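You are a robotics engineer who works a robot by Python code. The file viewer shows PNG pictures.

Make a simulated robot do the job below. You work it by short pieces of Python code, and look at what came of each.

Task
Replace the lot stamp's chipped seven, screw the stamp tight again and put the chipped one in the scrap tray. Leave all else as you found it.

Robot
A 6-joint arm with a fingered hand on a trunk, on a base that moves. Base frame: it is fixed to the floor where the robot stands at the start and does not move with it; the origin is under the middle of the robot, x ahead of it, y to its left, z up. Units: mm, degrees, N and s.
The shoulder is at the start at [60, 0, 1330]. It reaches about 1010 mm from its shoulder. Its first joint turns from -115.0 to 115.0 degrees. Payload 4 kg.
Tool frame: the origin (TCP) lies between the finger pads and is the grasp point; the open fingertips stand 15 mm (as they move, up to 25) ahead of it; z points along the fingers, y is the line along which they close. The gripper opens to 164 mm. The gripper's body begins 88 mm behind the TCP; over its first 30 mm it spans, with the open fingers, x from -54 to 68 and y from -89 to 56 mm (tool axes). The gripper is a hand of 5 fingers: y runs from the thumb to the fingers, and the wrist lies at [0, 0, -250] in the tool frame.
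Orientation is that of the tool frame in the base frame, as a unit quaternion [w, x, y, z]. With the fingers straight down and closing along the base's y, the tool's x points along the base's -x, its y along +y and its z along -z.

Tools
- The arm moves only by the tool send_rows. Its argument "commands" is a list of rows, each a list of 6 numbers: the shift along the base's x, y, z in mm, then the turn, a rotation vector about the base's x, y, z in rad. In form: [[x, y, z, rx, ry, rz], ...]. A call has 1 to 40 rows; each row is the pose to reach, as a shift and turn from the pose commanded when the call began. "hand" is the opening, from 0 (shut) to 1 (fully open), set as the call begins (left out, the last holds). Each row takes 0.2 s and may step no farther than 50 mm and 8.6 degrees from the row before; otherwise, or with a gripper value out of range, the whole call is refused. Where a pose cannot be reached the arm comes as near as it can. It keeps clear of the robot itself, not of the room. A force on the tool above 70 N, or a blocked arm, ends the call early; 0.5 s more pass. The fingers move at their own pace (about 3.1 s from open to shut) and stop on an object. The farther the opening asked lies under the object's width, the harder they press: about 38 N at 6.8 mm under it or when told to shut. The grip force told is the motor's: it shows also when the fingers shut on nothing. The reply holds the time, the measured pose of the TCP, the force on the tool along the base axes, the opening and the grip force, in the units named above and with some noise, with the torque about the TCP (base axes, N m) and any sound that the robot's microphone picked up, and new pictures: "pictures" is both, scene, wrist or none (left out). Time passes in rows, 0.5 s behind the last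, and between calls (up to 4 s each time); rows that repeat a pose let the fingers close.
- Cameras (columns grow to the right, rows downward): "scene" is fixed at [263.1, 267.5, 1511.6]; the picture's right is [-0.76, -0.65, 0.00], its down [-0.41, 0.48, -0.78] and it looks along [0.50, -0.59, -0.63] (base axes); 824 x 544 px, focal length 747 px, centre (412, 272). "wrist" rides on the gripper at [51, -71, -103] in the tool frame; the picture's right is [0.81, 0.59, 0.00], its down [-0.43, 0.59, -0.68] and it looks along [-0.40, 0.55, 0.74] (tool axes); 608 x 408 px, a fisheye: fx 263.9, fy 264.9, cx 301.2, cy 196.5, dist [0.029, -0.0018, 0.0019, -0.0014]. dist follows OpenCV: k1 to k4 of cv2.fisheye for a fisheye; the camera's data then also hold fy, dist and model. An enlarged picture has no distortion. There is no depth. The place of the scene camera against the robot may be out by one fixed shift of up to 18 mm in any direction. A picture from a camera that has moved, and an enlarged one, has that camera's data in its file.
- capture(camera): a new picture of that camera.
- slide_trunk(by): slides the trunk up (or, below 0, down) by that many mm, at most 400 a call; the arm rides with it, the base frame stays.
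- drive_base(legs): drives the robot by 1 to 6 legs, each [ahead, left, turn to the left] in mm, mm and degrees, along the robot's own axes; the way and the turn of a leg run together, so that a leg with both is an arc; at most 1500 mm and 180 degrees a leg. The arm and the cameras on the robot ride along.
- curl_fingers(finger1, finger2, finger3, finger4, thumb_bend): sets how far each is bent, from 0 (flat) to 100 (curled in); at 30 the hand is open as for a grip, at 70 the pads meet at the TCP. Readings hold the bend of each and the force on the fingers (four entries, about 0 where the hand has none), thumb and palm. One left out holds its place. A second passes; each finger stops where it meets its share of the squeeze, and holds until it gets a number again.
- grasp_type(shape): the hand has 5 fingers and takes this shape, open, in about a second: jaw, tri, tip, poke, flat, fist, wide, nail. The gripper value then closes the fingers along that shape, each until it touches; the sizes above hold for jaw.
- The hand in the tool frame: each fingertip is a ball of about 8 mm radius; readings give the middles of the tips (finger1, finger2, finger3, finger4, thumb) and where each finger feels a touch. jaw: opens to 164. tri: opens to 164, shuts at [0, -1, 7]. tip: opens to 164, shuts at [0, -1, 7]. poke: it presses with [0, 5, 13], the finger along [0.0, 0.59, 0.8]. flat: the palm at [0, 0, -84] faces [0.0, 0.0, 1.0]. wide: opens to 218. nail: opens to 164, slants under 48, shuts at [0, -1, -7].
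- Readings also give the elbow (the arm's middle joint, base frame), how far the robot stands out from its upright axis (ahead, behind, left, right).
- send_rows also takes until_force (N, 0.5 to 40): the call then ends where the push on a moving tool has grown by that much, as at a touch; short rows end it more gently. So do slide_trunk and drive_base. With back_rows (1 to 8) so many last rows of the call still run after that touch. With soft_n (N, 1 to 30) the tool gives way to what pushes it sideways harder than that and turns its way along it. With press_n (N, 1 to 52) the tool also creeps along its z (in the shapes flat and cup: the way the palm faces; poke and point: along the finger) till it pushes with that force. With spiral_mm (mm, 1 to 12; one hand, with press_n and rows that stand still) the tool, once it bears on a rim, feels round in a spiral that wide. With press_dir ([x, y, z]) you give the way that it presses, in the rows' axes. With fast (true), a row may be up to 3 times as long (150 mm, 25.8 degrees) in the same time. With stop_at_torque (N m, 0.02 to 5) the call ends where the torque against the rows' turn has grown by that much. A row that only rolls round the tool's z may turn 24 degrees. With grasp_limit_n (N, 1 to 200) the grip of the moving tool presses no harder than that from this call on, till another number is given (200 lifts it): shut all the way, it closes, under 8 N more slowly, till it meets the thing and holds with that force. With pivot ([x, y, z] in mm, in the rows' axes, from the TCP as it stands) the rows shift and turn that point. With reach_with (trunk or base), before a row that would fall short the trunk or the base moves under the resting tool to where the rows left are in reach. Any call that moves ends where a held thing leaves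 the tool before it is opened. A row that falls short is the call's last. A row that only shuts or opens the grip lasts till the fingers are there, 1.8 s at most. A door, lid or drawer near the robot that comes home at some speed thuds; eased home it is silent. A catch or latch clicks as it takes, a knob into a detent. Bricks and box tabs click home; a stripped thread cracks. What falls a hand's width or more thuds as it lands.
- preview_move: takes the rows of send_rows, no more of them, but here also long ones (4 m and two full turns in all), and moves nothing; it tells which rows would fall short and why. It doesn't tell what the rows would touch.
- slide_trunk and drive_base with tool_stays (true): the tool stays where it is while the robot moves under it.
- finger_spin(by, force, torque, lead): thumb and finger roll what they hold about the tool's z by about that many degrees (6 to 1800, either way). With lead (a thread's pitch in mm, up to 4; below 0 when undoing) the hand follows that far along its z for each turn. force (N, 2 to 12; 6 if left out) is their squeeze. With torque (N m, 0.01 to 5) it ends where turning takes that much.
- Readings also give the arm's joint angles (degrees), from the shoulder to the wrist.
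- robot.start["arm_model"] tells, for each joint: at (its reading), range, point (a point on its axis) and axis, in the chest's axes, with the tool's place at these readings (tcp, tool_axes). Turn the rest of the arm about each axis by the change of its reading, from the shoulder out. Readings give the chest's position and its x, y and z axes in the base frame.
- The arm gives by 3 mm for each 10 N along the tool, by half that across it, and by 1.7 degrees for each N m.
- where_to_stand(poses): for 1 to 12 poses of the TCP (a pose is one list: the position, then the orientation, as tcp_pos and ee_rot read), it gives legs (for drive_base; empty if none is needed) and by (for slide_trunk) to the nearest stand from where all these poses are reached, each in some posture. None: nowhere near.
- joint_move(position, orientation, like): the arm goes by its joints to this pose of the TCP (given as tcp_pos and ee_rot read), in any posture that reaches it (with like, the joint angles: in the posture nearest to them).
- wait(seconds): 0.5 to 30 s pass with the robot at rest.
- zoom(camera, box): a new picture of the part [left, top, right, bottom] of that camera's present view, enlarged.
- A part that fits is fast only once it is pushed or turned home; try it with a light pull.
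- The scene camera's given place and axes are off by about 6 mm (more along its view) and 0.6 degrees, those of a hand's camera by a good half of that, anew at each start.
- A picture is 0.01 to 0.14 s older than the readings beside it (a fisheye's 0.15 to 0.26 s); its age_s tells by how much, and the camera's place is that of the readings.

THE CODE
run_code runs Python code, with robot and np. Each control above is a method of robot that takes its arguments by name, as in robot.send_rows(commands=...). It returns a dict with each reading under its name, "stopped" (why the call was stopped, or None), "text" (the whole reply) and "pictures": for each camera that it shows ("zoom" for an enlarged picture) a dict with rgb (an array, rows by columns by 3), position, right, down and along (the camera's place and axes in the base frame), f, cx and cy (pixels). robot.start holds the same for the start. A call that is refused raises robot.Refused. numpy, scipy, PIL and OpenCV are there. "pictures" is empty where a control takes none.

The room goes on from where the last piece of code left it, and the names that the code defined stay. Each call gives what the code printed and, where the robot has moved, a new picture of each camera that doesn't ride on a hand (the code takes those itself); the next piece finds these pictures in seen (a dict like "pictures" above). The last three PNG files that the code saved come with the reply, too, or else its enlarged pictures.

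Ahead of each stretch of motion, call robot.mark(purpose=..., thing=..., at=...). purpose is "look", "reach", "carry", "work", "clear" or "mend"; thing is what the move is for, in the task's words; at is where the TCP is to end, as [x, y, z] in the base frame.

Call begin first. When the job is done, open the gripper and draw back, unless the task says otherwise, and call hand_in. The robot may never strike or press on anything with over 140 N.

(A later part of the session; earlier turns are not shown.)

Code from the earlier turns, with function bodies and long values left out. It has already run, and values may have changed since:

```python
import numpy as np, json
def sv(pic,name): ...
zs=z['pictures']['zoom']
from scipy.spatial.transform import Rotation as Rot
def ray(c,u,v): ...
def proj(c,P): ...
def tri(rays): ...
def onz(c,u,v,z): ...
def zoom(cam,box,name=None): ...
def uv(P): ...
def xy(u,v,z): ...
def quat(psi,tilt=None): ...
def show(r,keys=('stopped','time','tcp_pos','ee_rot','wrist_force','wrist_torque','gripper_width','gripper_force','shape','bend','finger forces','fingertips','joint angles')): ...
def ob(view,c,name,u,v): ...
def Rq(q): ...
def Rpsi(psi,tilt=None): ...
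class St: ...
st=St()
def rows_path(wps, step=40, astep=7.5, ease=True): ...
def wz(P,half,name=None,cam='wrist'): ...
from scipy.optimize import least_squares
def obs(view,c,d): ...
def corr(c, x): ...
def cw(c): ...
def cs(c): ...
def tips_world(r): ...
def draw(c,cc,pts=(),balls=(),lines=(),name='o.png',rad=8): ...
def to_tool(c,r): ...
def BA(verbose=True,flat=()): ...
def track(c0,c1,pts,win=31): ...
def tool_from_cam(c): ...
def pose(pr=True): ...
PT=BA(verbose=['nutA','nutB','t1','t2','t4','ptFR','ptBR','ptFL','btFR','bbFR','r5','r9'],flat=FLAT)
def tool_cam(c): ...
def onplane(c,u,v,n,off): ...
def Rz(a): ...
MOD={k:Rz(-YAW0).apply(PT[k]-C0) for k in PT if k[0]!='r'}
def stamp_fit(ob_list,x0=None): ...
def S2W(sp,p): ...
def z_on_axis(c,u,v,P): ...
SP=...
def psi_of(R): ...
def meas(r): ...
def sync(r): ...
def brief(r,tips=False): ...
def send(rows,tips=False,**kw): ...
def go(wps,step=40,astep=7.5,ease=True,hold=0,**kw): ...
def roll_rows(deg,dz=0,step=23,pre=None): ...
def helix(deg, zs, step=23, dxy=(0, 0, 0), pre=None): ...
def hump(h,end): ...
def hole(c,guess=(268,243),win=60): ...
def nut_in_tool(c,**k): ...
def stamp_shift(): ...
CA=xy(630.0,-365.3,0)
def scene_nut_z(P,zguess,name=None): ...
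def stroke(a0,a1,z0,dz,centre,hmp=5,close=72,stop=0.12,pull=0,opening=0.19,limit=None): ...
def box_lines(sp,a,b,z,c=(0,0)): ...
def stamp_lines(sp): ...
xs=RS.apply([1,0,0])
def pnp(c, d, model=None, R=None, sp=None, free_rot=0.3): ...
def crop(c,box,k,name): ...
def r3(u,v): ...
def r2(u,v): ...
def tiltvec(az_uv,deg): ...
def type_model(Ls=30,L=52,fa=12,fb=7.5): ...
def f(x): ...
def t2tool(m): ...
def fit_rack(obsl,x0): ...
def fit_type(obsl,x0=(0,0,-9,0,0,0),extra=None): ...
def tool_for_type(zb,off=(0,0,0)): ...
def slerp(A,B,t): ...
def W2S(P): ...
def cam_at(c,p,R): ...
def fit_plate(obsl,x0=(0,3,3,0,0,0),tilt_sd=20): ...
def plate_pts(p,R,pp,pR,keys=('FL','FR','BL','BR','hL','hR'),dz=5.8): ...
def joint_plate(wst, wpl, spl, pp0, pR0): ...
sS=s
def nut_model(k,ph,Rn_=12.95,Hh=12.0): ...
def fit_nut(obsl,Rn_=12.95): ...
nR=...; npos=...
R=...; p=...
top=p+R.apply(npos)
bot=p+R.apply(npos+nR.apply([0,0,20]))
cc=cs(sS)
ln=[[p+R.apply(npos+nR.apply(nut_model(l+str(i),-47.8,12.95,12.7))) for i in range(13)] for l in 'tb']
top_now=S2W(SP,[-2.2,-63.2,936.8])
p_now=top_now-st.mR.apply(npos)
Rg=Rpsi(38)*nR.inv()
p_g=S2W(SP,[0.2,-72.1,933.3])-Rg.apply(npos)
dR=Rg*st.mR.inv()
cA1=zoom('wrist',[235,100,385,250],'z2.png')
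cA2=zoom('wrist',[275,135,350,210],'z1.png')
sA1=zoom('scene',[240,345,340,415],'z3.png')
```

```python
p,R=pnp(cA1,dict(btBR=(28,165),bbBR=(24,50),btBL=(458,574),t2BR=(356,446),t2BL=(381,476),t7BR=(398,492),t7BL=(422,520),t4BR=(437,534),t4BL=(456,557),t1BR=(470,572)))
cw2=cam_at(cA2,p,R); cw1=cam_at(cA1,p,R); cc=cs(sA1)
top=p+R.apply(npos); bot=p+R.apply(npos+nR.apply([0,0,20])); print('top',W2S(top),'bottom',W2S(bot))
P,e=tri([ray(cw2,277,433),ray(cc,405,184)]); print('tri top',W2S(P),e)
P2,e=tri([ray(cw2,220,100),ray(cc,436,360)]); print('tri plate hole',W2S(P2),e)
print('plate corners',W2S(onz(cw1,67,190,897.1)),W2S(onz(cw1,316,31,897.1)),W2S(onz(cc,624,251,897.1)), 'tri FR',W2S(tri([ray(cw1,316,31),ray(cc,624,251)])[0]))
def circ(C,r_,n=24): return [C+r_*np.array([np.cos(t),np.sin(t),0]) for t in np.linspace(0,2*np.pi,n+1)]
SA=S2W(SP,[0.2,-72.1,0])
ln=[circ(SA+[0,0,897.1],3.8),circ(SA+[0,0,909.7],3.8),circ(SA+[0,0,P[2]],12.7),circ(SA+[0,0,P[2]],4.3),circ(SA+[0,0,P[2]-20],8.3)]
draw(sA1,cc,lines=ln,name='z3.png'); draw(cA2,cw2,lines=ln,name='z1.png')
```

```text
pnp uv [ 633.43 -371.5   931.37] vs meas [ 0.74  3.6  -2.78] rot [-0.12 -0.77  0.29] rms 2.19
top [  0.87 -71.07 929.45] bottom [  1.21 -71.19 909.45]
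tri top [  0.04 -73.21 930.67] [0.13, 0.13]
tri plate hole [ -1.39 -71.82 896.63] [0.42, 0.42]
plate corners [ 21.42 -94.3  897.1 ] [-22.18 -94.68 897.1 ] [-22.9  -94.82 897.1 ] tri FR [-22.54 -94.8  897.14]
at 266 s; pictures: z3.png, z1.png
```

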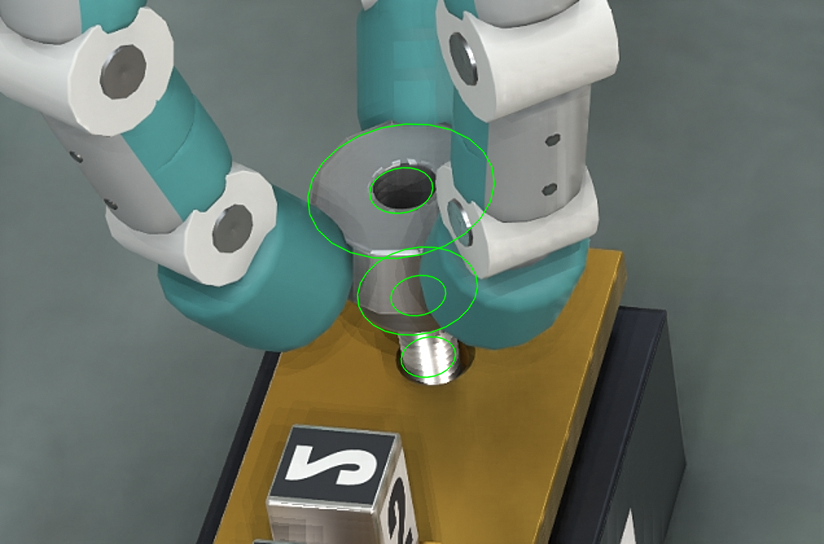

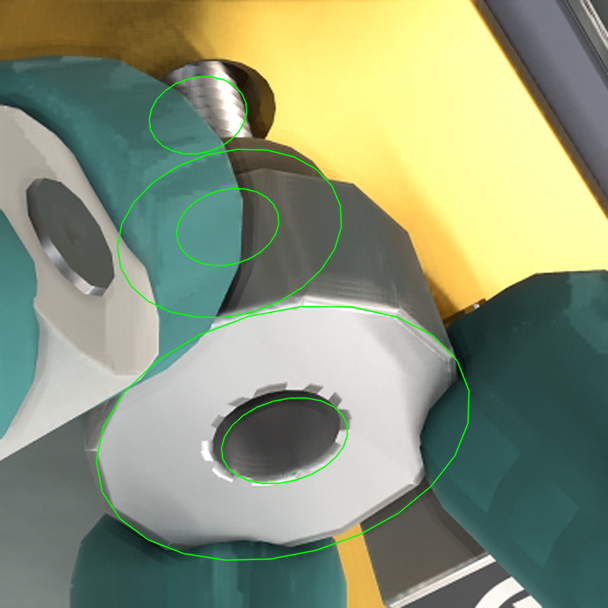

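```python
cor=0.9*xs
rows=[list(cor+[0,0,-z])+[0,0,0] for z in (0,1.2,2.4,3.6,5,6.5,8,9,10,11,12)]
r=send(rows,until_force=2,tips=True)
cA1=zoom('wrist',[235,100,385,250],'z2.png')
sA1=zoom('scene',[240,345,340,415],'z3.png'); print(scene_nut_z(SA,923))
```

```text
t 268.4 stop stopped in row 10: the force on the tool changed by as much as was asked; the commanded pose now lies on the row's line, as far along as the tool got | uv [ 632.95 -372.73  924.71] dev [0. 0. 0.] psi 37.6 tilt [-6.48 11.82] F [-0.53  2.36 -0.2 ] T [-0.01, 0.0, -0.01] w 97.1 gf 2.8 ff [0.0, 2.5, 1.5, 0.1, 1.5, 0.1] J7 -153.6
   tips [[12.4, 17.7, 9.9], [-14.3, 17.4, 10.1], [0.5, -14.5, 8.7]]
    ['touch: [-, [8.3, 13.1, 8.8], [-8.5, 13.4, 8.2], -, [-1.2, -8.0, 9.3]]', "stopped in row 10: the force on the tool changed by as much as was asked; the commanded pose now lies on the row's line, as far along as the tool got"]
(np.float64(921.95), np.float64(0.15), 0.82)
at 268 s; pictures: scene, z2.png, z3.png
```

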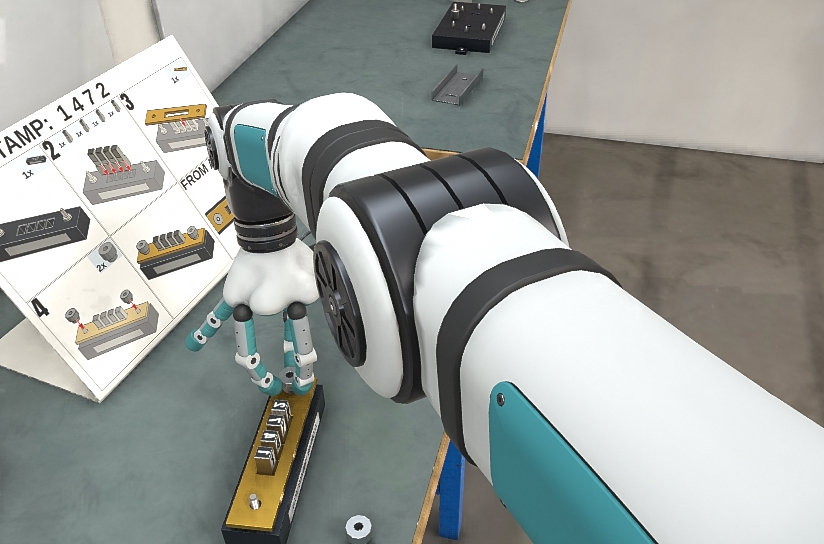

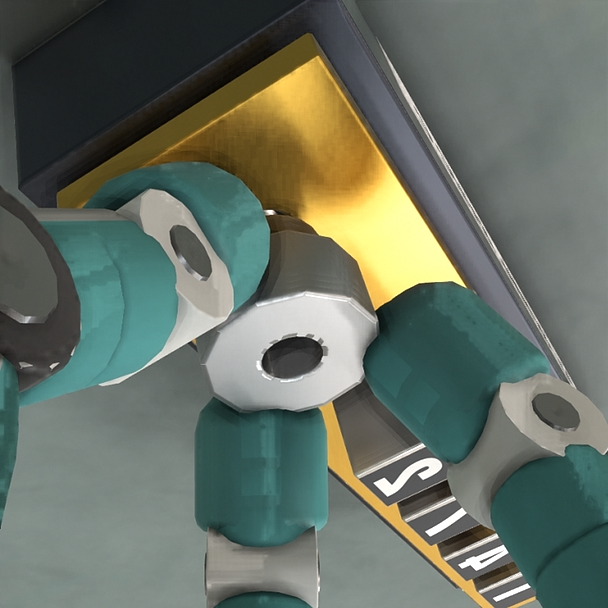

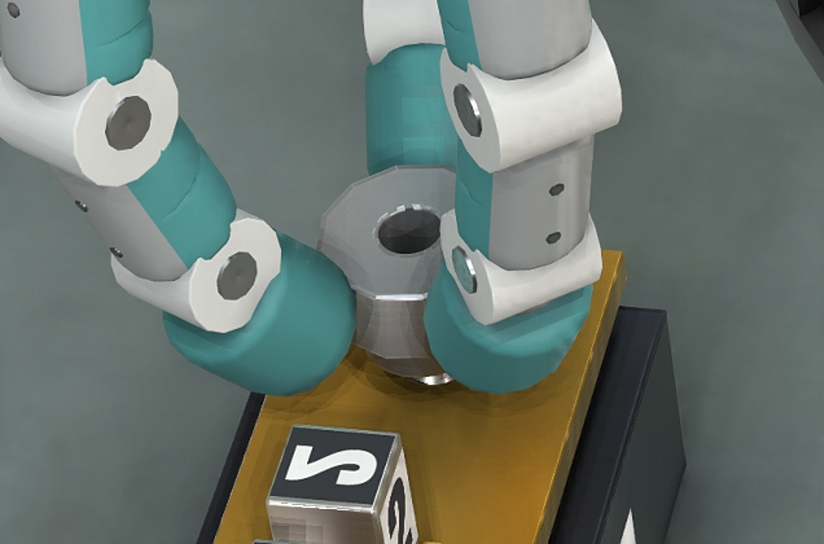

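```python
robot.mark(purpose='work',thing='right nut of the stamp',at=[float(a) for a in CA+[0,0,920]])
rows,_,_=rows_path([(CA+[0,0,924.4],Rpsi(38))],step=5,astep=5)
r=send([[0]*6]+rows+[rows[-1]],hand=0.2,grasp_limit_n=9,tips=True); st.psi=38
st.c=zoom('wrist',[235,120,385,270],'z1.png'); print(nut_in_tool(st.c),scene_nut_z(SA,922))
```

```text
t 270.9 stop None | uv [ 629.66 -365.74  923.67] dev [-0.34 -0.44 -0.73] psi 37.9 tilt [-0.3   0.13] F [ 0.14 -0.4  -0.9 ] T [0.02, -0.01, -0.01] w 32.0 gf 0.0 ff [0.1, 0.0, 0.1, 0.0, 0.1, 0.0] J7 -151.6
   tips [[13.3, 20.4, 7.0], [-14.5, 20.2, 6.8], [0.5, -24.2, 6.5]]
(array([249, 257]), 0.93, array([-1.83, -1.39,  2.3 ])) (np.float64(922.14), np.float64(0.31), 0.83)
at 271 s; pictures: scene, z1.png
```

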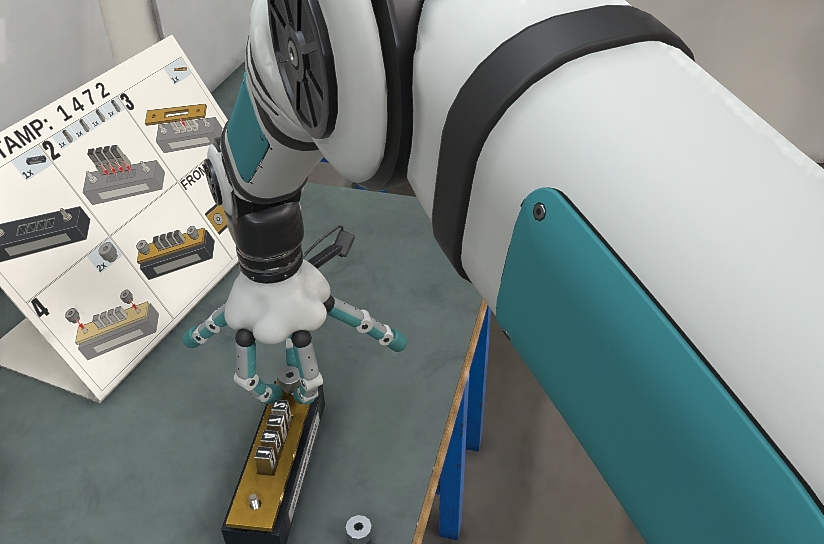

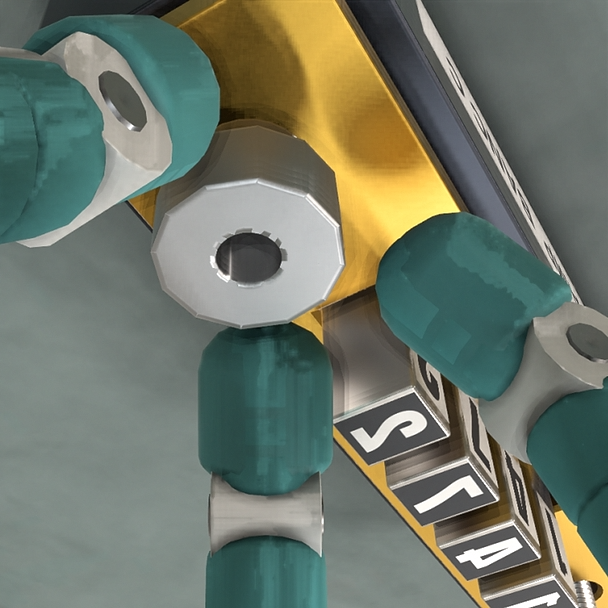

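```python
CA2=CA+xy(1.1,-0.7,0)
r=send([list(CA2+[0,0,924.8]-st.p)+[0,0,0]])
r=robot.curl_fingers(finger2=72,finger3=72,thumb_bend=68); brief(r,True)
print(nut_in_tool(zoom('wrist',[235,120,385,270],'z1.png')))
r=send(helix(-298,lambda t:-1.5*t),stop_at_torque=0.12,tips=True)
if not r['stopped']: st.psi=-260
st.c=zoom('wrist',[235,120,385,270],'z2.png'); print(nut_in_tool(st.c))
sA1=zoom('scene',[240,345,340,415],'z3.png')
```

```text
t 271.6 stop None | uv [ 630.72 -365.61  923.71] dev [-0.38  0.39 -1.09] psi 37.8 tilt [-0.31  0.11] F [-0.06  0.8   0.1 ] T [0.04, 0.02, 0.02] w 32.0 gf 0.1 ff [0.0, 0.0, 0.0, 0.1, 0.1, 0.1] J7 -151.4
t 272.8 stop None | uv [ 630.86 -367.03  925.46] dev [-0.24 -1.03  0.66] psi 37.9 tilt [-0.31  0.03] F [ 0.33 -1.22  0.74] T [-0.05, -0.05, -0.02] w 100.3 gf 3.3 ff [0.1, 1.0, 1.0, 0.1, 4.3, 0.0] J7 -151.4
   tips [[11.3, 16.3, 7.6], [-11.4, 15.2, 8.1], [0.1, -16.7, 8.5]]
    ['touch: [-, [7.2, 10.9, 8.0], [-5.1, 11.8, 7.8], -, [0.2, -12.4, 9.6]]']
(array([267, 256]), 0.93, array([0.11, 0.08, 2.57]))
t 275.9 stop None | uv [ 633.2  -365.85  924.17] dev [2.1  0.15 0.87] psi -260.2 tilt [ 0.08 -0.05] F [ 6.59 -0.84  0.3 ] T [-0.03, -0.02, 0.02] w 100.3 gf 6.5 ff [0.0, 2.5, 1.3, 0.1, 9.1, 0.0] J7 146.5
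   tips [[13.1, 14.5, 10.5], [-11.5, 15.7, 8.9], [-0.5, -14.7, 8.0]]
    ['touch: [-, [8.8, 11.3, 10.2], [-7.3, 10.3, 9.5], -, [-0.1, -10.0, 7.4]]']
(array([277, 264]), 0.96, array([1.2 , 0.83, 0.84]))
at 276 s; pictures: scene, z1.png, z2.png, z3.png
```

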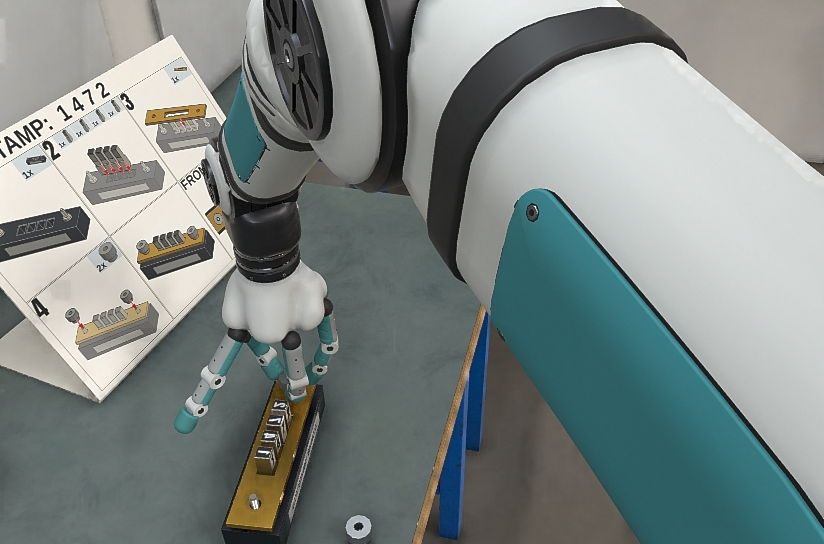

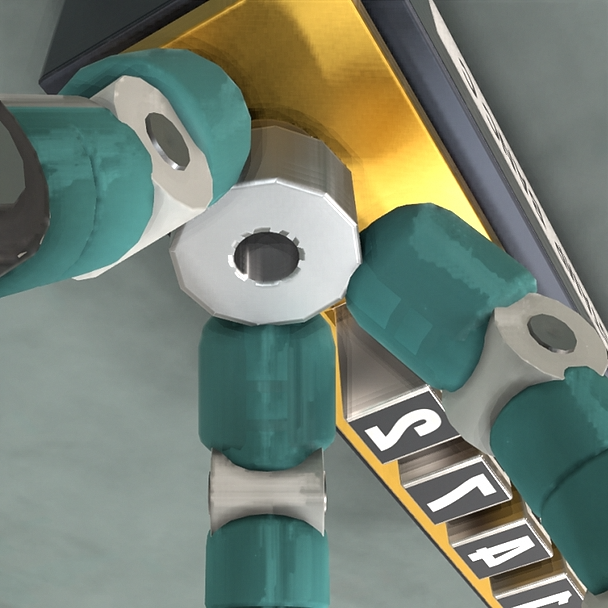

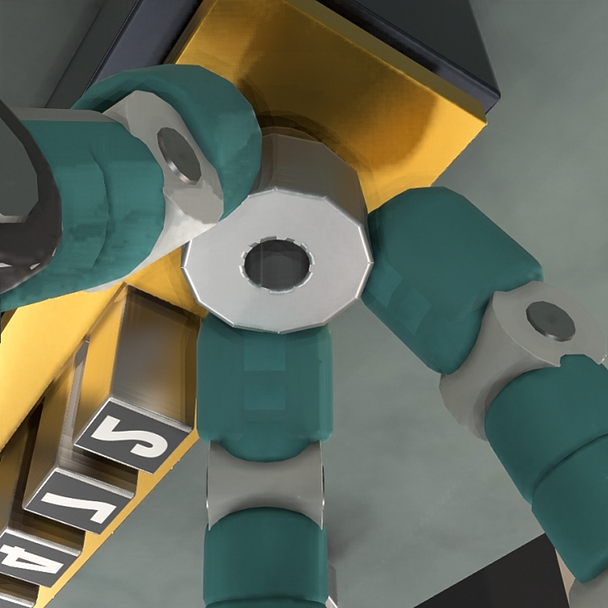

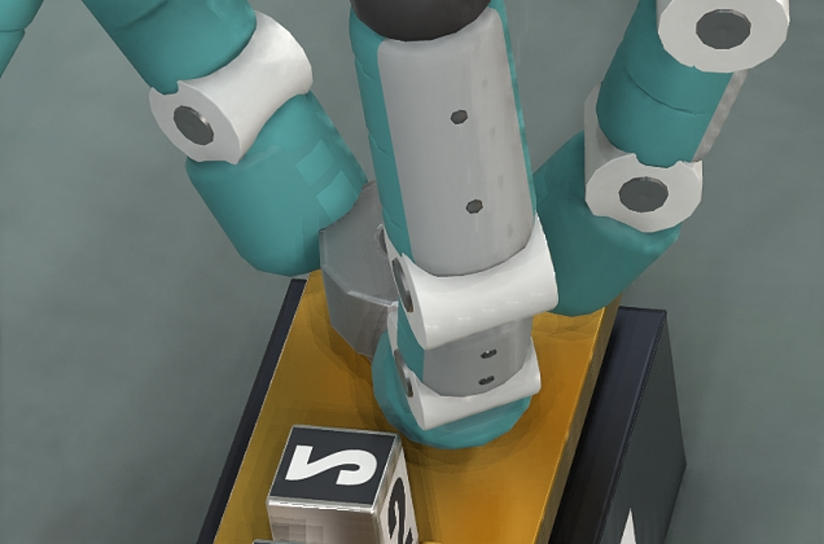

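```python
def wind(a0,z0,centre,hmp=4,opening=0.19,limit=None):
    dp=centre-st.p; kw={} if limit is None else dict(grasp_limit_n=limit)
    rows=[[0]*6]+helix(a0-st.psi,hump(hmp,z0-st.p[2]),dxy=[dp[0],dp[1],0])
    r=send(rows,hand=opening,fast=True,stop_at_torque=0.15,**kw)
    if not r['stopped']: st.psi=a0
    return r
def turn(a1,dz,cend,stop=0.12,close=(72,68),step=23):
    r=robot.curl_fingers(finger2=close[0],finger3=close[0],thumb_bend=close[1]); brief(r)
    assert r['bend'][0]<4 and r['bend'][3]<4, r['bend']
    print('   nut in tool at grip',nut_in_tool(zoom('wrist',[235,120,385,270])))
    dp=cend-st.p
    r=send(helix(a1-st.psi,lambda t:dz*t,dxy=[dp[0],dp[1],0],step=step),stop_at_torque=stop,tips=True)
    if not r['stopped']: st.psi=a1
    else:
        q=psi_of(st.R); cand=[q+360*k for k in (-1,0,1)]; J=r['joint angles']; ref=-J[0]-64.4-J[6]; st.psi=min(cand,key=lambda c:abs(c-ref))
    st.c=zoom('wrist',[235,120,385,270]); print('   nut in tool at end',nut_in_tool(st.c),'psi',st.psi)
    return r
CA3=CA+xy(-0.6,0,0)
r=wind(38,924.3,CA2); print('=== nut z',scene_nut_z(SA,921.5,'z3.png'))
sv(zoom('wrist',[235,120,385,270]),'z2.png')
```

```text
t 280.1 stop None | uv [ 630.08 -366.99  922.94] dev [-1.02 -0.99 -1.36] psi 38.2 tilt [-0.3   0.24] F [0.31 0.41 0.6 ] T [0.0, 0.0, -0.01] w 31.9 gf 0.1 ff [0.0, 0.0, 0.0, 0.0, 0.0, 0.0] J7 -151.9
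=== nut z (np.float64(920.95), np.float64(0.32), 0.83)
at 280 s; pictures: scene, z3.png, z2.png
```

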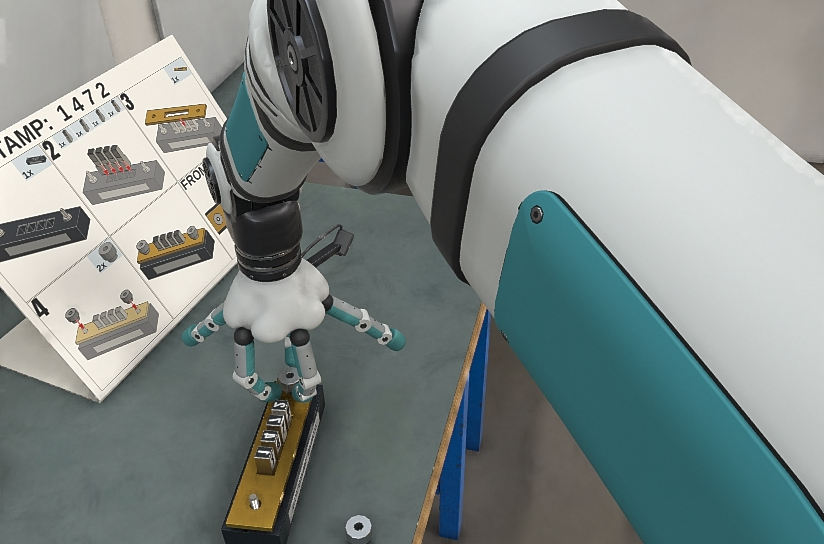

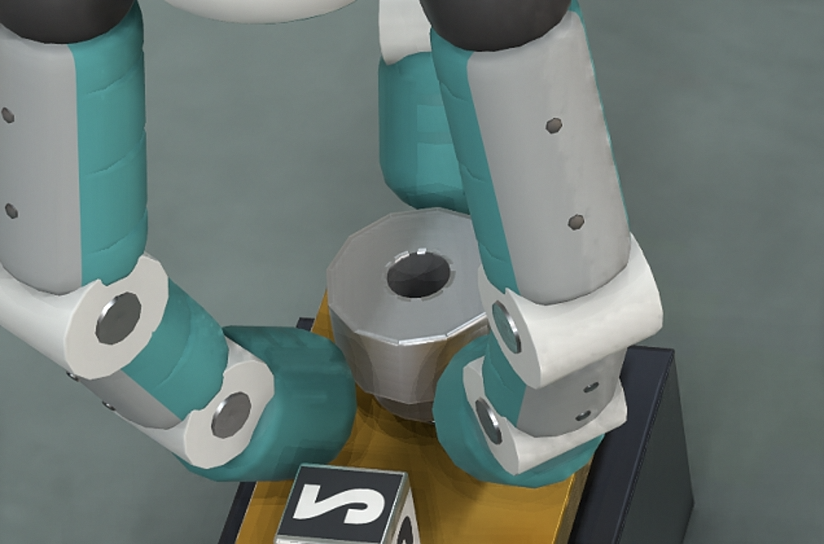

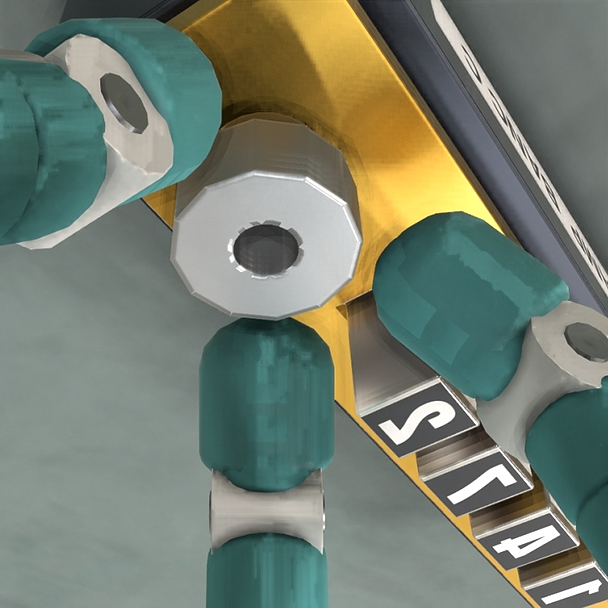

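```python
zprev=920.95
for i,(dz,znext) in enumerate([(-1.0,923.4),(-0.8,922.7),(-0.4,922.4)]):
    r=turn(-260,dz,CA3,stop=0.1)
    if r['stopped']: break
    r=wind(38,znext,CA2,hmp=5+0.5*i)
    zn=scene_nut_z(SA,zprev-1,'z3.png'); print('=== nut z',zn); 
    if r['stopped'] or zprev-zn[0]<0.5: zprev=zn[0]; break
    zprev=zn[0]
sv(zoom('wrist',[235,120,385,270]),'z2.png')
```

```text
t 281.4 stop None | uv [ 631.48 -367.6   924.71] dev [ 0.38 -1.6   0.41] psi 37.8 tilt [-0.24  0.12] F [-0.13 -0.86  0.8 ] T [-0.05, -0.01, 0.0] w 100.3 gf 3.9 ff [0.0, 1.4, 1.5, 0.1, 4.7, 0.1] J7 -151.5
    ['touch: [-, [8.2, 11.3, 8.0], [-9.6, 9.8, 7.9], -, [0.5, -12.2, 8.8]]']
   nut in tool at grip (array([268, 256]), 0.95, array([0.22, 0.15, 2.56]))
t 284.5 stop None | uv [ 630.93 -366.46  921.93] dev [ 1.53 -1.16 -1.37] psi -260.3 tilt [-0.12 -0.08] F [ 4.84 -0.78  0.3 ] T [-0.02, 0.01, 0.04] w 100.3 gf 6.2 ff [0.1, 2.8, 1.6, 0.0, 7.9, 0.0] J7 146.6
   tips [[14.2, 16.0, 9.1], [-12.1, 14.7, 9.6], [-0.5, -14.7, 8.4]]
    ['touch: [-, [10.4, 10.8, 8.7], [-6.7, 11.3, 9.9], -, [-0.3, -10.7, 7.8]]']
   nut in tool at end (array([283, 260]), 0.96, array([1.88, 1.28, 1.63])) psi -260
t 287.8 stop None | uv [ 630.81 -367.15  923.26] dev [-0.29 -1.15 -0.14] psi 38.0 tilt [-0.27  0.12] F [ 0.71  0.32 -0.5 ] T [-0.03, -0.03, -0.03] w 30.6 gf 0.0 ff [0.0, 0.0, 0.1, 0.0, 0.1, 0.1] J7 -151.7
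=== nut z (np.float64(919.11), np.float64(3.01), 0.82)
t 289.1 stop None | uv [ 630.29 -366.31  923.9 ] dev [-0.81 -0.31  0.5 ] psi 37.7 tilt [-0.32  0.06] F [ 0.32 -0.94  0.81] T [-0.04, -0.05, -0.01] w 100.4 gf 3.9 ff [0.0, 1.8, 0.9, 0.1, 4.3, 0.0] J7 -151.3
    ['touch: [-, [9.6, 11.1, 8.6], [-7.5, 9.6, 7.5], -, [2.0, -12.9, 8.9]]']
   nut in tool at grip (array([285, 239]), 0.94, array([2.17, 1.46, 6.12]))
t 292.2 stop None | uv [ 630.34 -365.97  923.09] dev [ 0.94 -0.67  0.49] psi -260.3 tilt [-0.12  0.12] F [ 4.32 -1.41  1.4 ] T [-0.01, -0.05, 0.05] w 100.6 gf 6.3 ff [0.0, 1.7, 2.5, 0.0, 7.4, 0.0] J7 146.5
   tips [[15.1, 15.1, 9.5], [-12.3, 15.1, 9.0], [0.3, -16.4, 8.0]]
    ['touch: [-, [10.4, 12.2, 9.5], [-9.6, 10.4, 9.8], -, [1.6, -9.6, 7.7]]']
   nut in tool at end (array([284, 254]), 0.96, array([2.01, 1.36, 2.89])) psi -260
t 295.6 stop None | uv [ 629.73 -365.8   921.79] dev [-1.37  0.2  -0.91] psi 38.3 tilt [-0.05 -0.01] F [0.17 0.36 0.  ] T [-0.01, -0.02, -0.02] w 31.0 gf 0.0 ff [0.1, 0.0, 0.1, 0.0, 0.1, 0.1] J7 -152.0
=== nut z (np.float64(917.92), np.float64(3.16), 0.81)
t 296.8 stop None | uv [ 630.82 -366.35  923.48] dev [-0.28 -0.35  0.78] psi 38.1 tilt [-0.1 -0.1] F [ 0.37 -0.97  0.75] T [-0.04, -0.04, 0.0] w 100.2 gf 3.5 ff [0.1, 1.6, 1.0, 0.0, 4.7, 0.0] J7 -151.8
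    ['touch: [-, [8.8, 10.9, 8.2], [-4.7, 10.7, 8.0], -, [1.4, -11.7, 8.9]]']
   nut in tool at grip (array([284, 240]), 0.94, array([2.05, 1.39, 5.91]))
t 299.9 stop None | uv [ 631.96 -366.49  921.52] dev [ 2.56 -1.19 -0.78] psi -260.2 tilt [-0.04  0.  ] F [ 4.75 -0.51  0.  ] T [-0.01, -0.02, 0.03] w 100.5 gf 6.5 ff [0.0, 2.4, 2.8, 0.0, 8.7, 0.0] J7 146.5
   tips [[13.0, 16.0, 8.3], [-11.7, 16.5, 10.3], [0.2, -14.4, 6.8]]
    ['touch: [-, [9.4, 11.8, 7.7], [-7.2, 11.8, 10.0], -, [0.2, -9.0, 6.8]]']
   nut in tool at end (array([285, 259]), 0.96, array([2.11, 1.42, 1.82])) psi -260
t 303.2 stop None | uv [ 629.62 -366.18  921.6 ] dev [-1.48 -0.18 -0.8 ] psi 38.0 tilt [-0.36  0.07] F [-0.22 -0.45  0.3 ] T [-0.02, 0.01, 0.0] w 30.1 gf 0.1 ff [0.0, 0.0, 0.0, 0.0, 0.1, 0.0] J7 -151.6
=== nut z (np.float64(916.95), np.float64(3.16), 0.75)
at 303 s; pictures: scene, z3.png, z2.png
```

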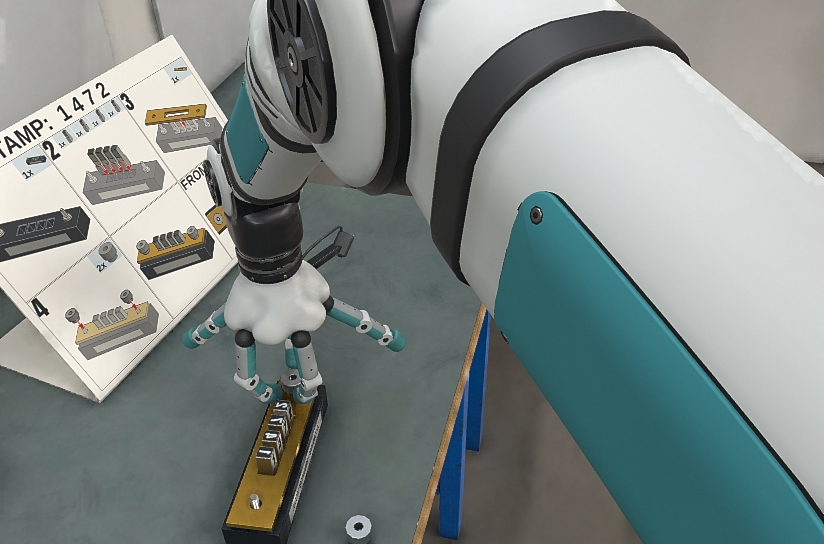

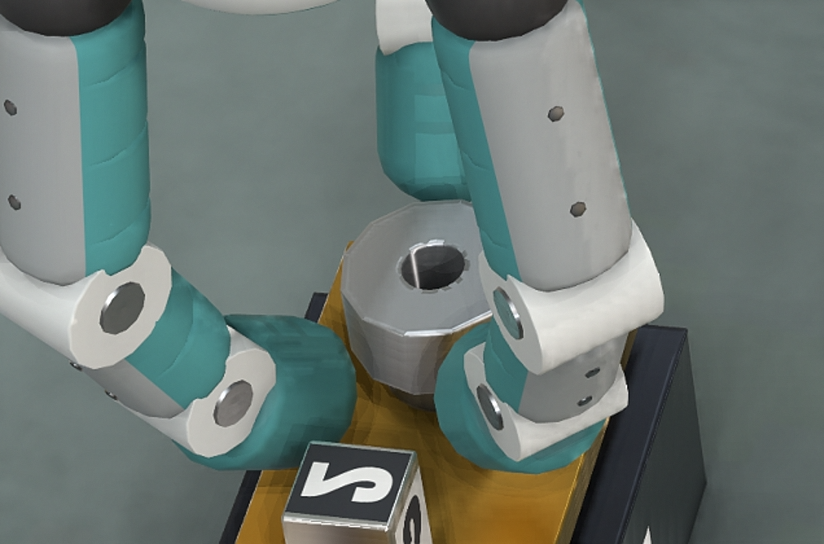

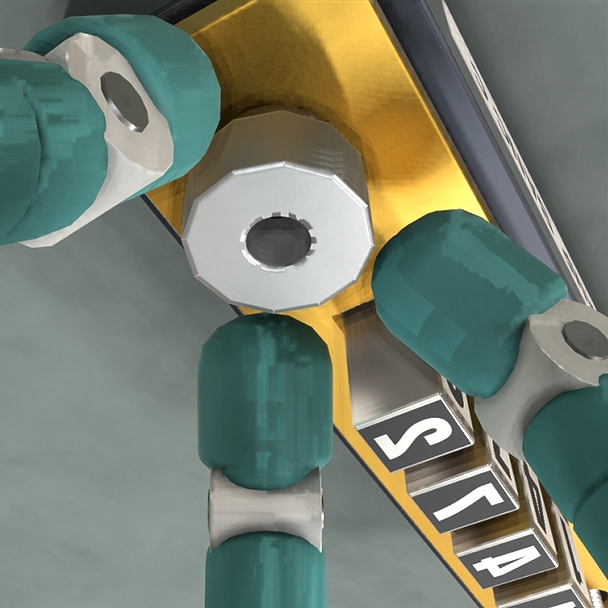

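```python
sF=zoom('scene',[190,350,390,544],'z1.png')
sF2=zoom('scene',[240,345,340,415],'z2.png')
Pp={'t1FL':(356,305),'t1BL':(314,299),'btFL':(382,519),'btBL':(219,502),'btFR':(504,98),'bbFR':(511,152)}
q=track(sS,sF,list(Pp.values()),21); print({k:np.round(a-b,1) for (k,b),a in zip(Pp.items(),q)})
```

```text
{'t1FL': array([ 3.1, -0.1]), 't1BL': array([ 2.5, -0.5]), 'btFL': array([0. , 0.4]), 'btBL': array([ 0.7, -1.7]), 'btFR': array([7.5, 1. ]), 'bbFR': array([-35.3, 193.2])}
at 303 s; pictures: z1.png, z2.png
```

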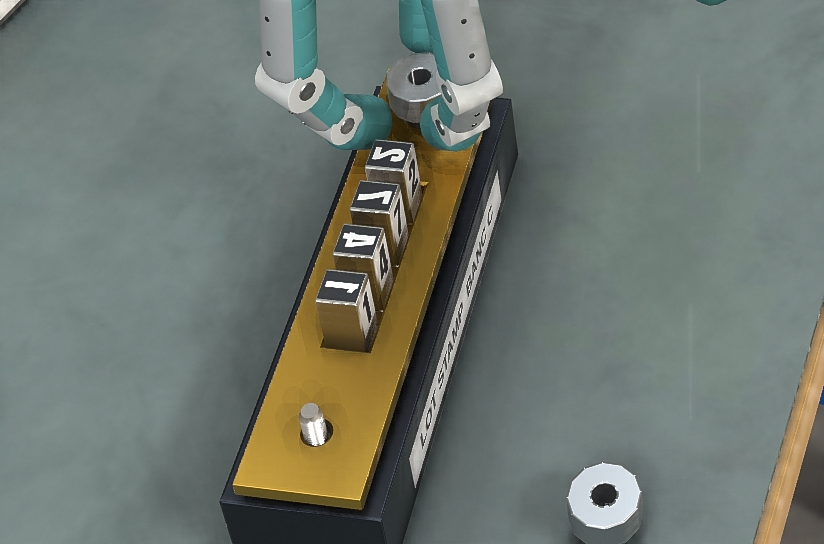

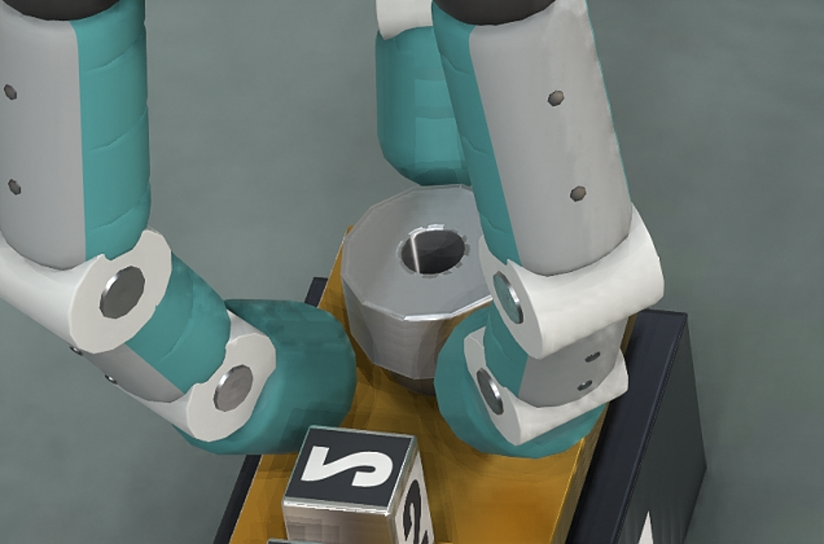

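```python
def update_sp(items):
    # items: (cam, model key, pixel shift since SP was valid)
    ol=[(c,k,*(proj(c,S2W(SP,MOD[k]))+d)) for c,k,d in items]
    return stamp_fit(ol,SP)
SP_old=SP.copy()
SP=update_sp([(cs(sF),'btFL',(0,0.4)),(cs(sF),'btBL',(0.7,-1.2)),(cs(sF),'btFR',(7.5,1.0)),(cs(sF2),'btFR',(20.5,2)),(cs(sF2),'bbFR',(20.5,2))])
SA=S2W(SP,[0.2,-72.1,0]); dA=SA-S2W(SP_old,[0.2,-72.1,0]); print(uv(dA))
print(z_on_axis(cs(sF2),434,250,SA),scene_nut_z(SA,918))
print('original tight',z_on_axis(cs(zs),457,80,PT['nutA']))
```

```text
fit [685.61   3.3   32.4 ] uv [ 619.22 -294.34    0.  ] res [ 0.1 -0.1  0.3 -0.9 -0.  -0.2  0.2  0.3 -0.3  0.3]
[-2.64 -0.7   0.  ]
(np.float64(918.5090306907682), np.float64(0.46280116030140733)) (np.float64(917.58), np.float64(0.43), 0.75)
original tight (np.float64(917.6805085574788), np.float64(0.09850539321671711))
at 303 s; pictures: 539_zoom.png
```

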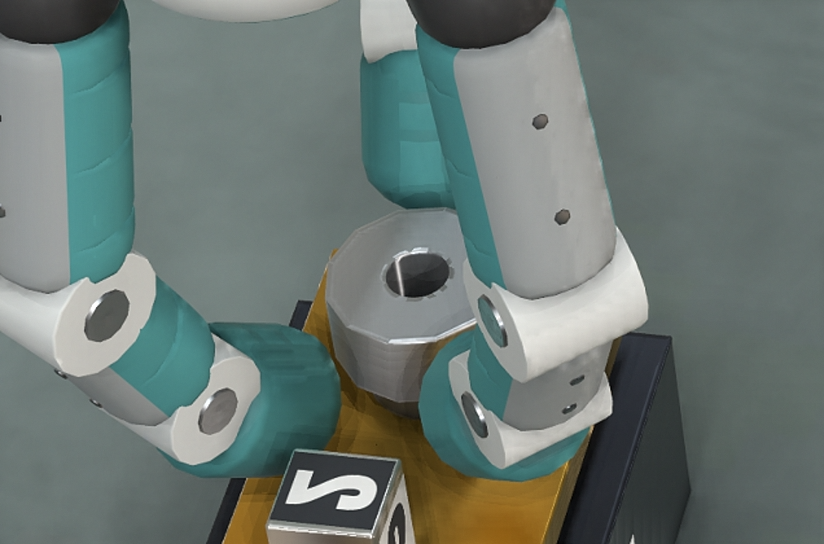

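```python
CA2=CA2+dA; CA3=CA3+dA
r=send([list(CA2+[0,0,922.4]-st.p)+[0,0,0]],grasp_limit_n=12)
r=turn(-260,-0.3,CA3,stop=0.08,close=(72,67),step=16)
sv(st.c,'z2.png'); sF3=zoom('scene',[190,350,390,544],'z1.png')
q=track(sF,sF3,[(382,519),(511,99)],21); print(q-[(382,519),(511,99)])
```

```text
t 303.8 stop None | uv [ 627.78 -368.31  921.68] dev [-0.67 -1.61 -0.72] psi 37.8 tilt [-0.33  0.03] F [-1.03  0.39  0.4 ] T [-0.03, 0.04, 0.0] w 30.1 gf 0.0 ff [0.0, 0.0, 0.0, 0.1, 0.1, 0.0] J7 -151.6
t 305.1 stop None | uv [ 627.55 -370.42  923.45] dev [-0.9  -3.72  1.05] psi 37.7 tilt [-0.33  0.06] F [ 0.16 -1.08  0.2 ] T [0.02, 0.04, -0.03] w 100.9 gf 7.0 ff [0.0, 2.7, 2.8, 0.0, 9.0, 0.1] J7 -151.6
    ['touch: [-, [8.5, 11.5, 9.0], [-9.2, 13.0, 9.7], -, [-1.5, -10.0, 7.6]]']
   nut in tool at grip (array([271, 256]), 0.95, array([0.55, 0.39, 2.55]))
t 309.3 stop None | uv [ 628.23 -365.6   920.97] dev [ 1.48  0.4  -1.13] psi -260.2 tilt [ 0.21 -0.09] F [ 6.19  1.57 -0.6 ] T [0.06, -0.02, 0.01] w 100.4 gf 7.6 ff [0.0, 2.7, 2.5, 0.0, 9.7, 0.0] J7 146.2
   tips [[12.8, 13.6, 9.7], [-9.9, 14.9, 10.1], [0.2, -17.4, 6.9]]
    ['touch: [-, [9.1, 9.0, 11.0], [-5.9, 11.6, 9.1], -, [0.5, -12.4, 6.4]]']
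   nut in tool at end (array([271, 244]), 0.96, array([0.56, 0.4 , 5.14])) psi -260
[[ -0.07  -0.01]
 [-25.84   2.24]]
at 309 s; pictures: scene, z2.png, z1.png
```

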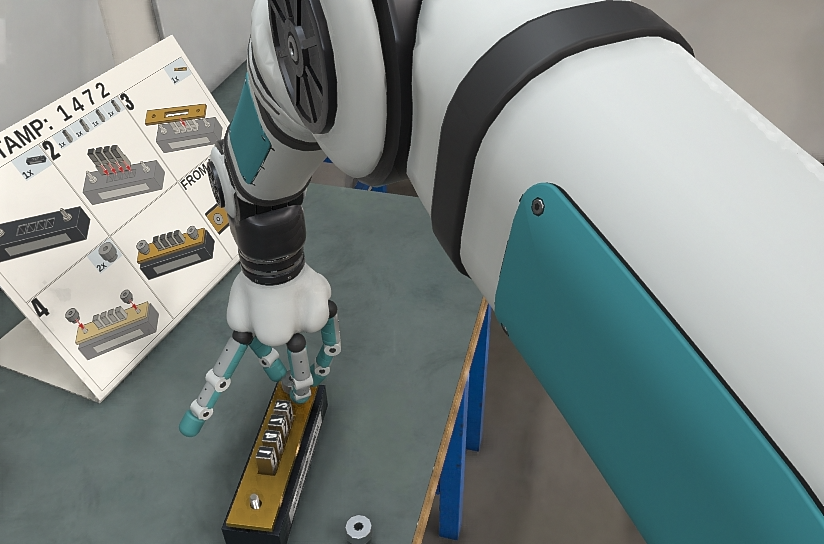

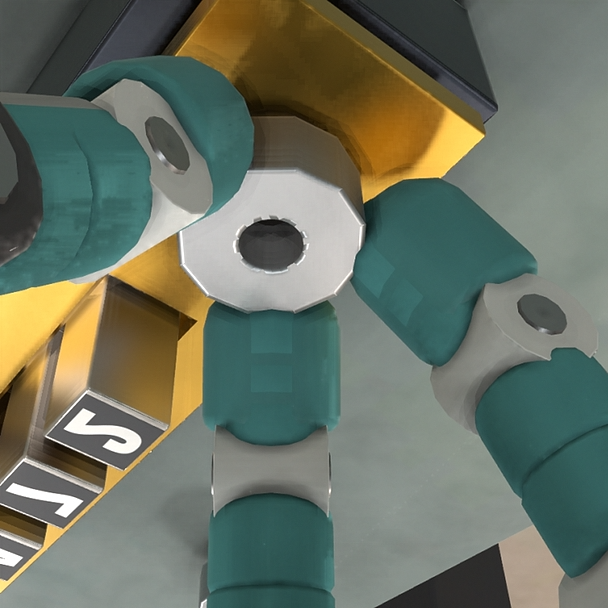

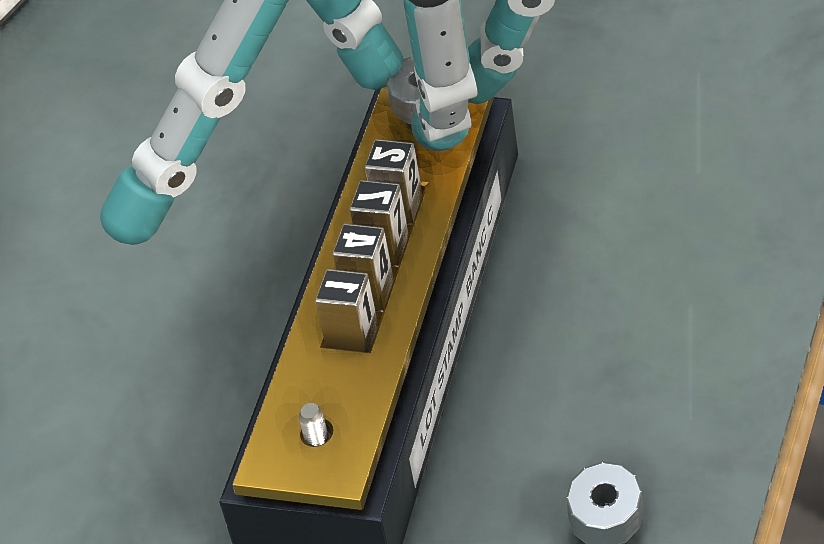

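```python
CA4=(CA2+CA3)/2
r=wind(-38,919.8,CA4,hmp=7,limit=30); print('=== nut z',scene_nut_z(SA,917,'z3.png'))
print(nut_in_tool(zoom('wrist',[235,120,385,270])))
r=turn(-118,-0.2,CA4,stop=0.22,close=(70,67.3),step=5)
sv(st.c,'z2.png'); sF3=zoom('scene',[190,350,390,544],'z1.png')
```

```text
t 311.9 stop None | uv [ 627.45 -366.23  919.91] dev [-0.16  0.12  0.11] psi -37.7 tilt [-0.07 -0.04] F [-0.45 -0.01  0.2 ] T [0.03, -0.01, 0.02] w 31.1 gf 0.1 ff [0.0, 0.0, 0.0, 0.0, 0.0, 0.0] J7 -76.2
=== nut z (np.float64(917.03), np.float64(0.37), 0.83)
(array([263, 254]), 0.91, array([-0.33, -0.24,  2.99]))
t 313.1 stop None | uv [ 626.15 -367.16  920.97] dev [-1.45 -0.81  1.17] psi -38.0 tilt [0.07 0.05] F [-2.08 -0.75  2.28] T [0.13, -0.1, 0.03] w 100.6 gf 14.6 ff [0.0, 6.2, 6.8, 0.0, 16.6, 0.0] J7 -76.1
    ['touch: [-, [7.5, 12.2, 12.4], [-8.2, 10.5, 12.0], -, [0.7, -9.6, 6.3]]']
   nut in tool at grip (array([270, 249]), 0.89, array([0.45, 0.32, 4.05]))
t 316.7 stop None | uv [ 626.98 -366.14  919.67] dev [-0.63  0.21  0.07] psi -117.9 tilt [ 0.21 -0.06] F [0.61 1.26 2.4 ] T [-0.03, -0.09, 0.13] w 100.3 gf 12.6 ff [0.0, 7.0, 6.1, 0.0, 11.2, 0.0] J7 3.7
   tips [[13.8, 13.4, 13.1], [-10.3, 15.5, 11.6], [0.1, -15.8, 7.9]]
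    ['touch: [-, [9.0, 10.3, 11.3], [-7.3, 11.0, 11.9], -, [1.1, -11.3, 8.5]]']
   nut in tool at end (array([270, 249]), 0.86, array([0.45, 0.32, 4.05])) psi -118
at 317 s; pictures: scene, z3.png, z2.png, z1.png
```

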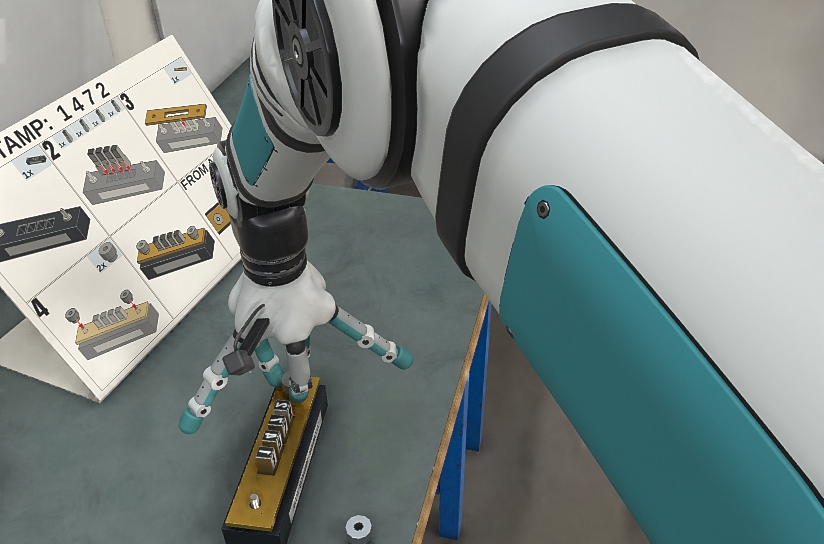

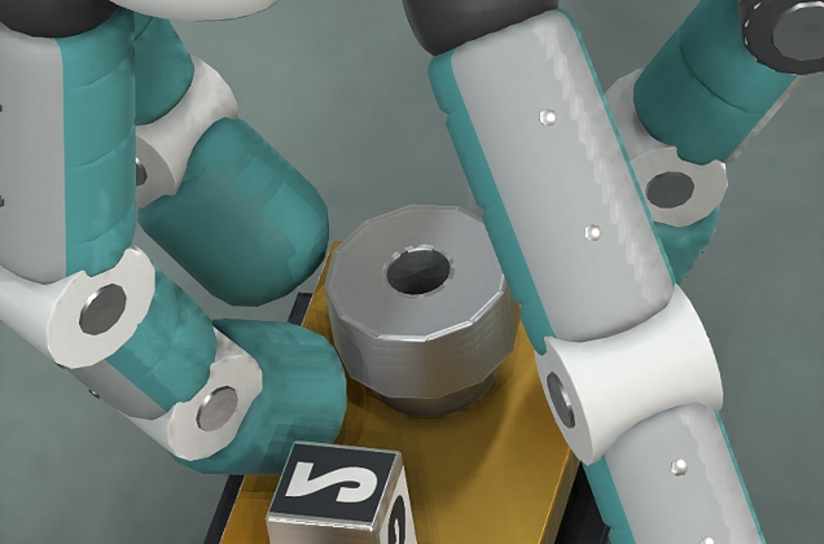

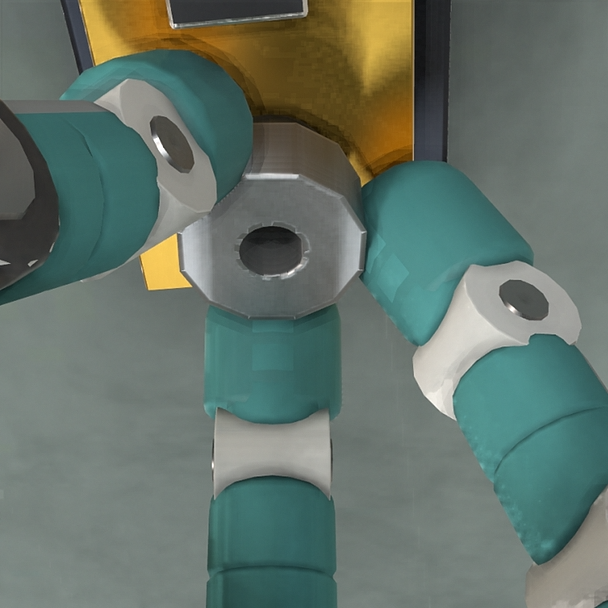

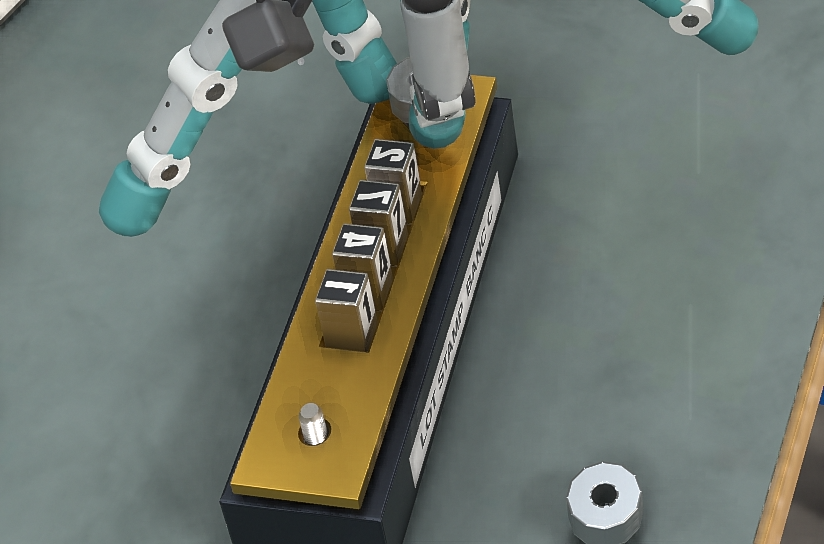

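```python
c_a=zoom('wrist',[265,155,340,230],'z1.png')
r=send(roll_rows(-14,step=3.5)+[roll_rows(-14,step=3.5)[-1]],stop_at_torque=0.15,tips=True)
if not r['stopped']: st.psi-=14
c_b=zoom('wrist',[265,155,340,230],'z2.png')
```

```text
t 317.9 stop None | uv [ 626.17 -365.73  919.73] dev [-1.44  0.62  0.13] psi -131.9 tilt [ 0.09 -0.3 ] F [0.7  3.99 2.4 ] T [-0.01, -0.11, 0.18] w 100.3 gf 13.6 ff [0.0, 8.0, 6.1, 0.1, 13.7, 0.1] J7 18.1
   tips [[14.4, 12.5, 13.6], [-8.2, 16.1, 11.9], [0.1, -15.9, 7.2]]
    ['touch: [-, [9.8, 10.6, 12.8], [-6.2, 11.2, 12.5], -, [2.4, -11.0, 6.8]]']
at 318 s; pictures: scene, z1.png, z2.png
```

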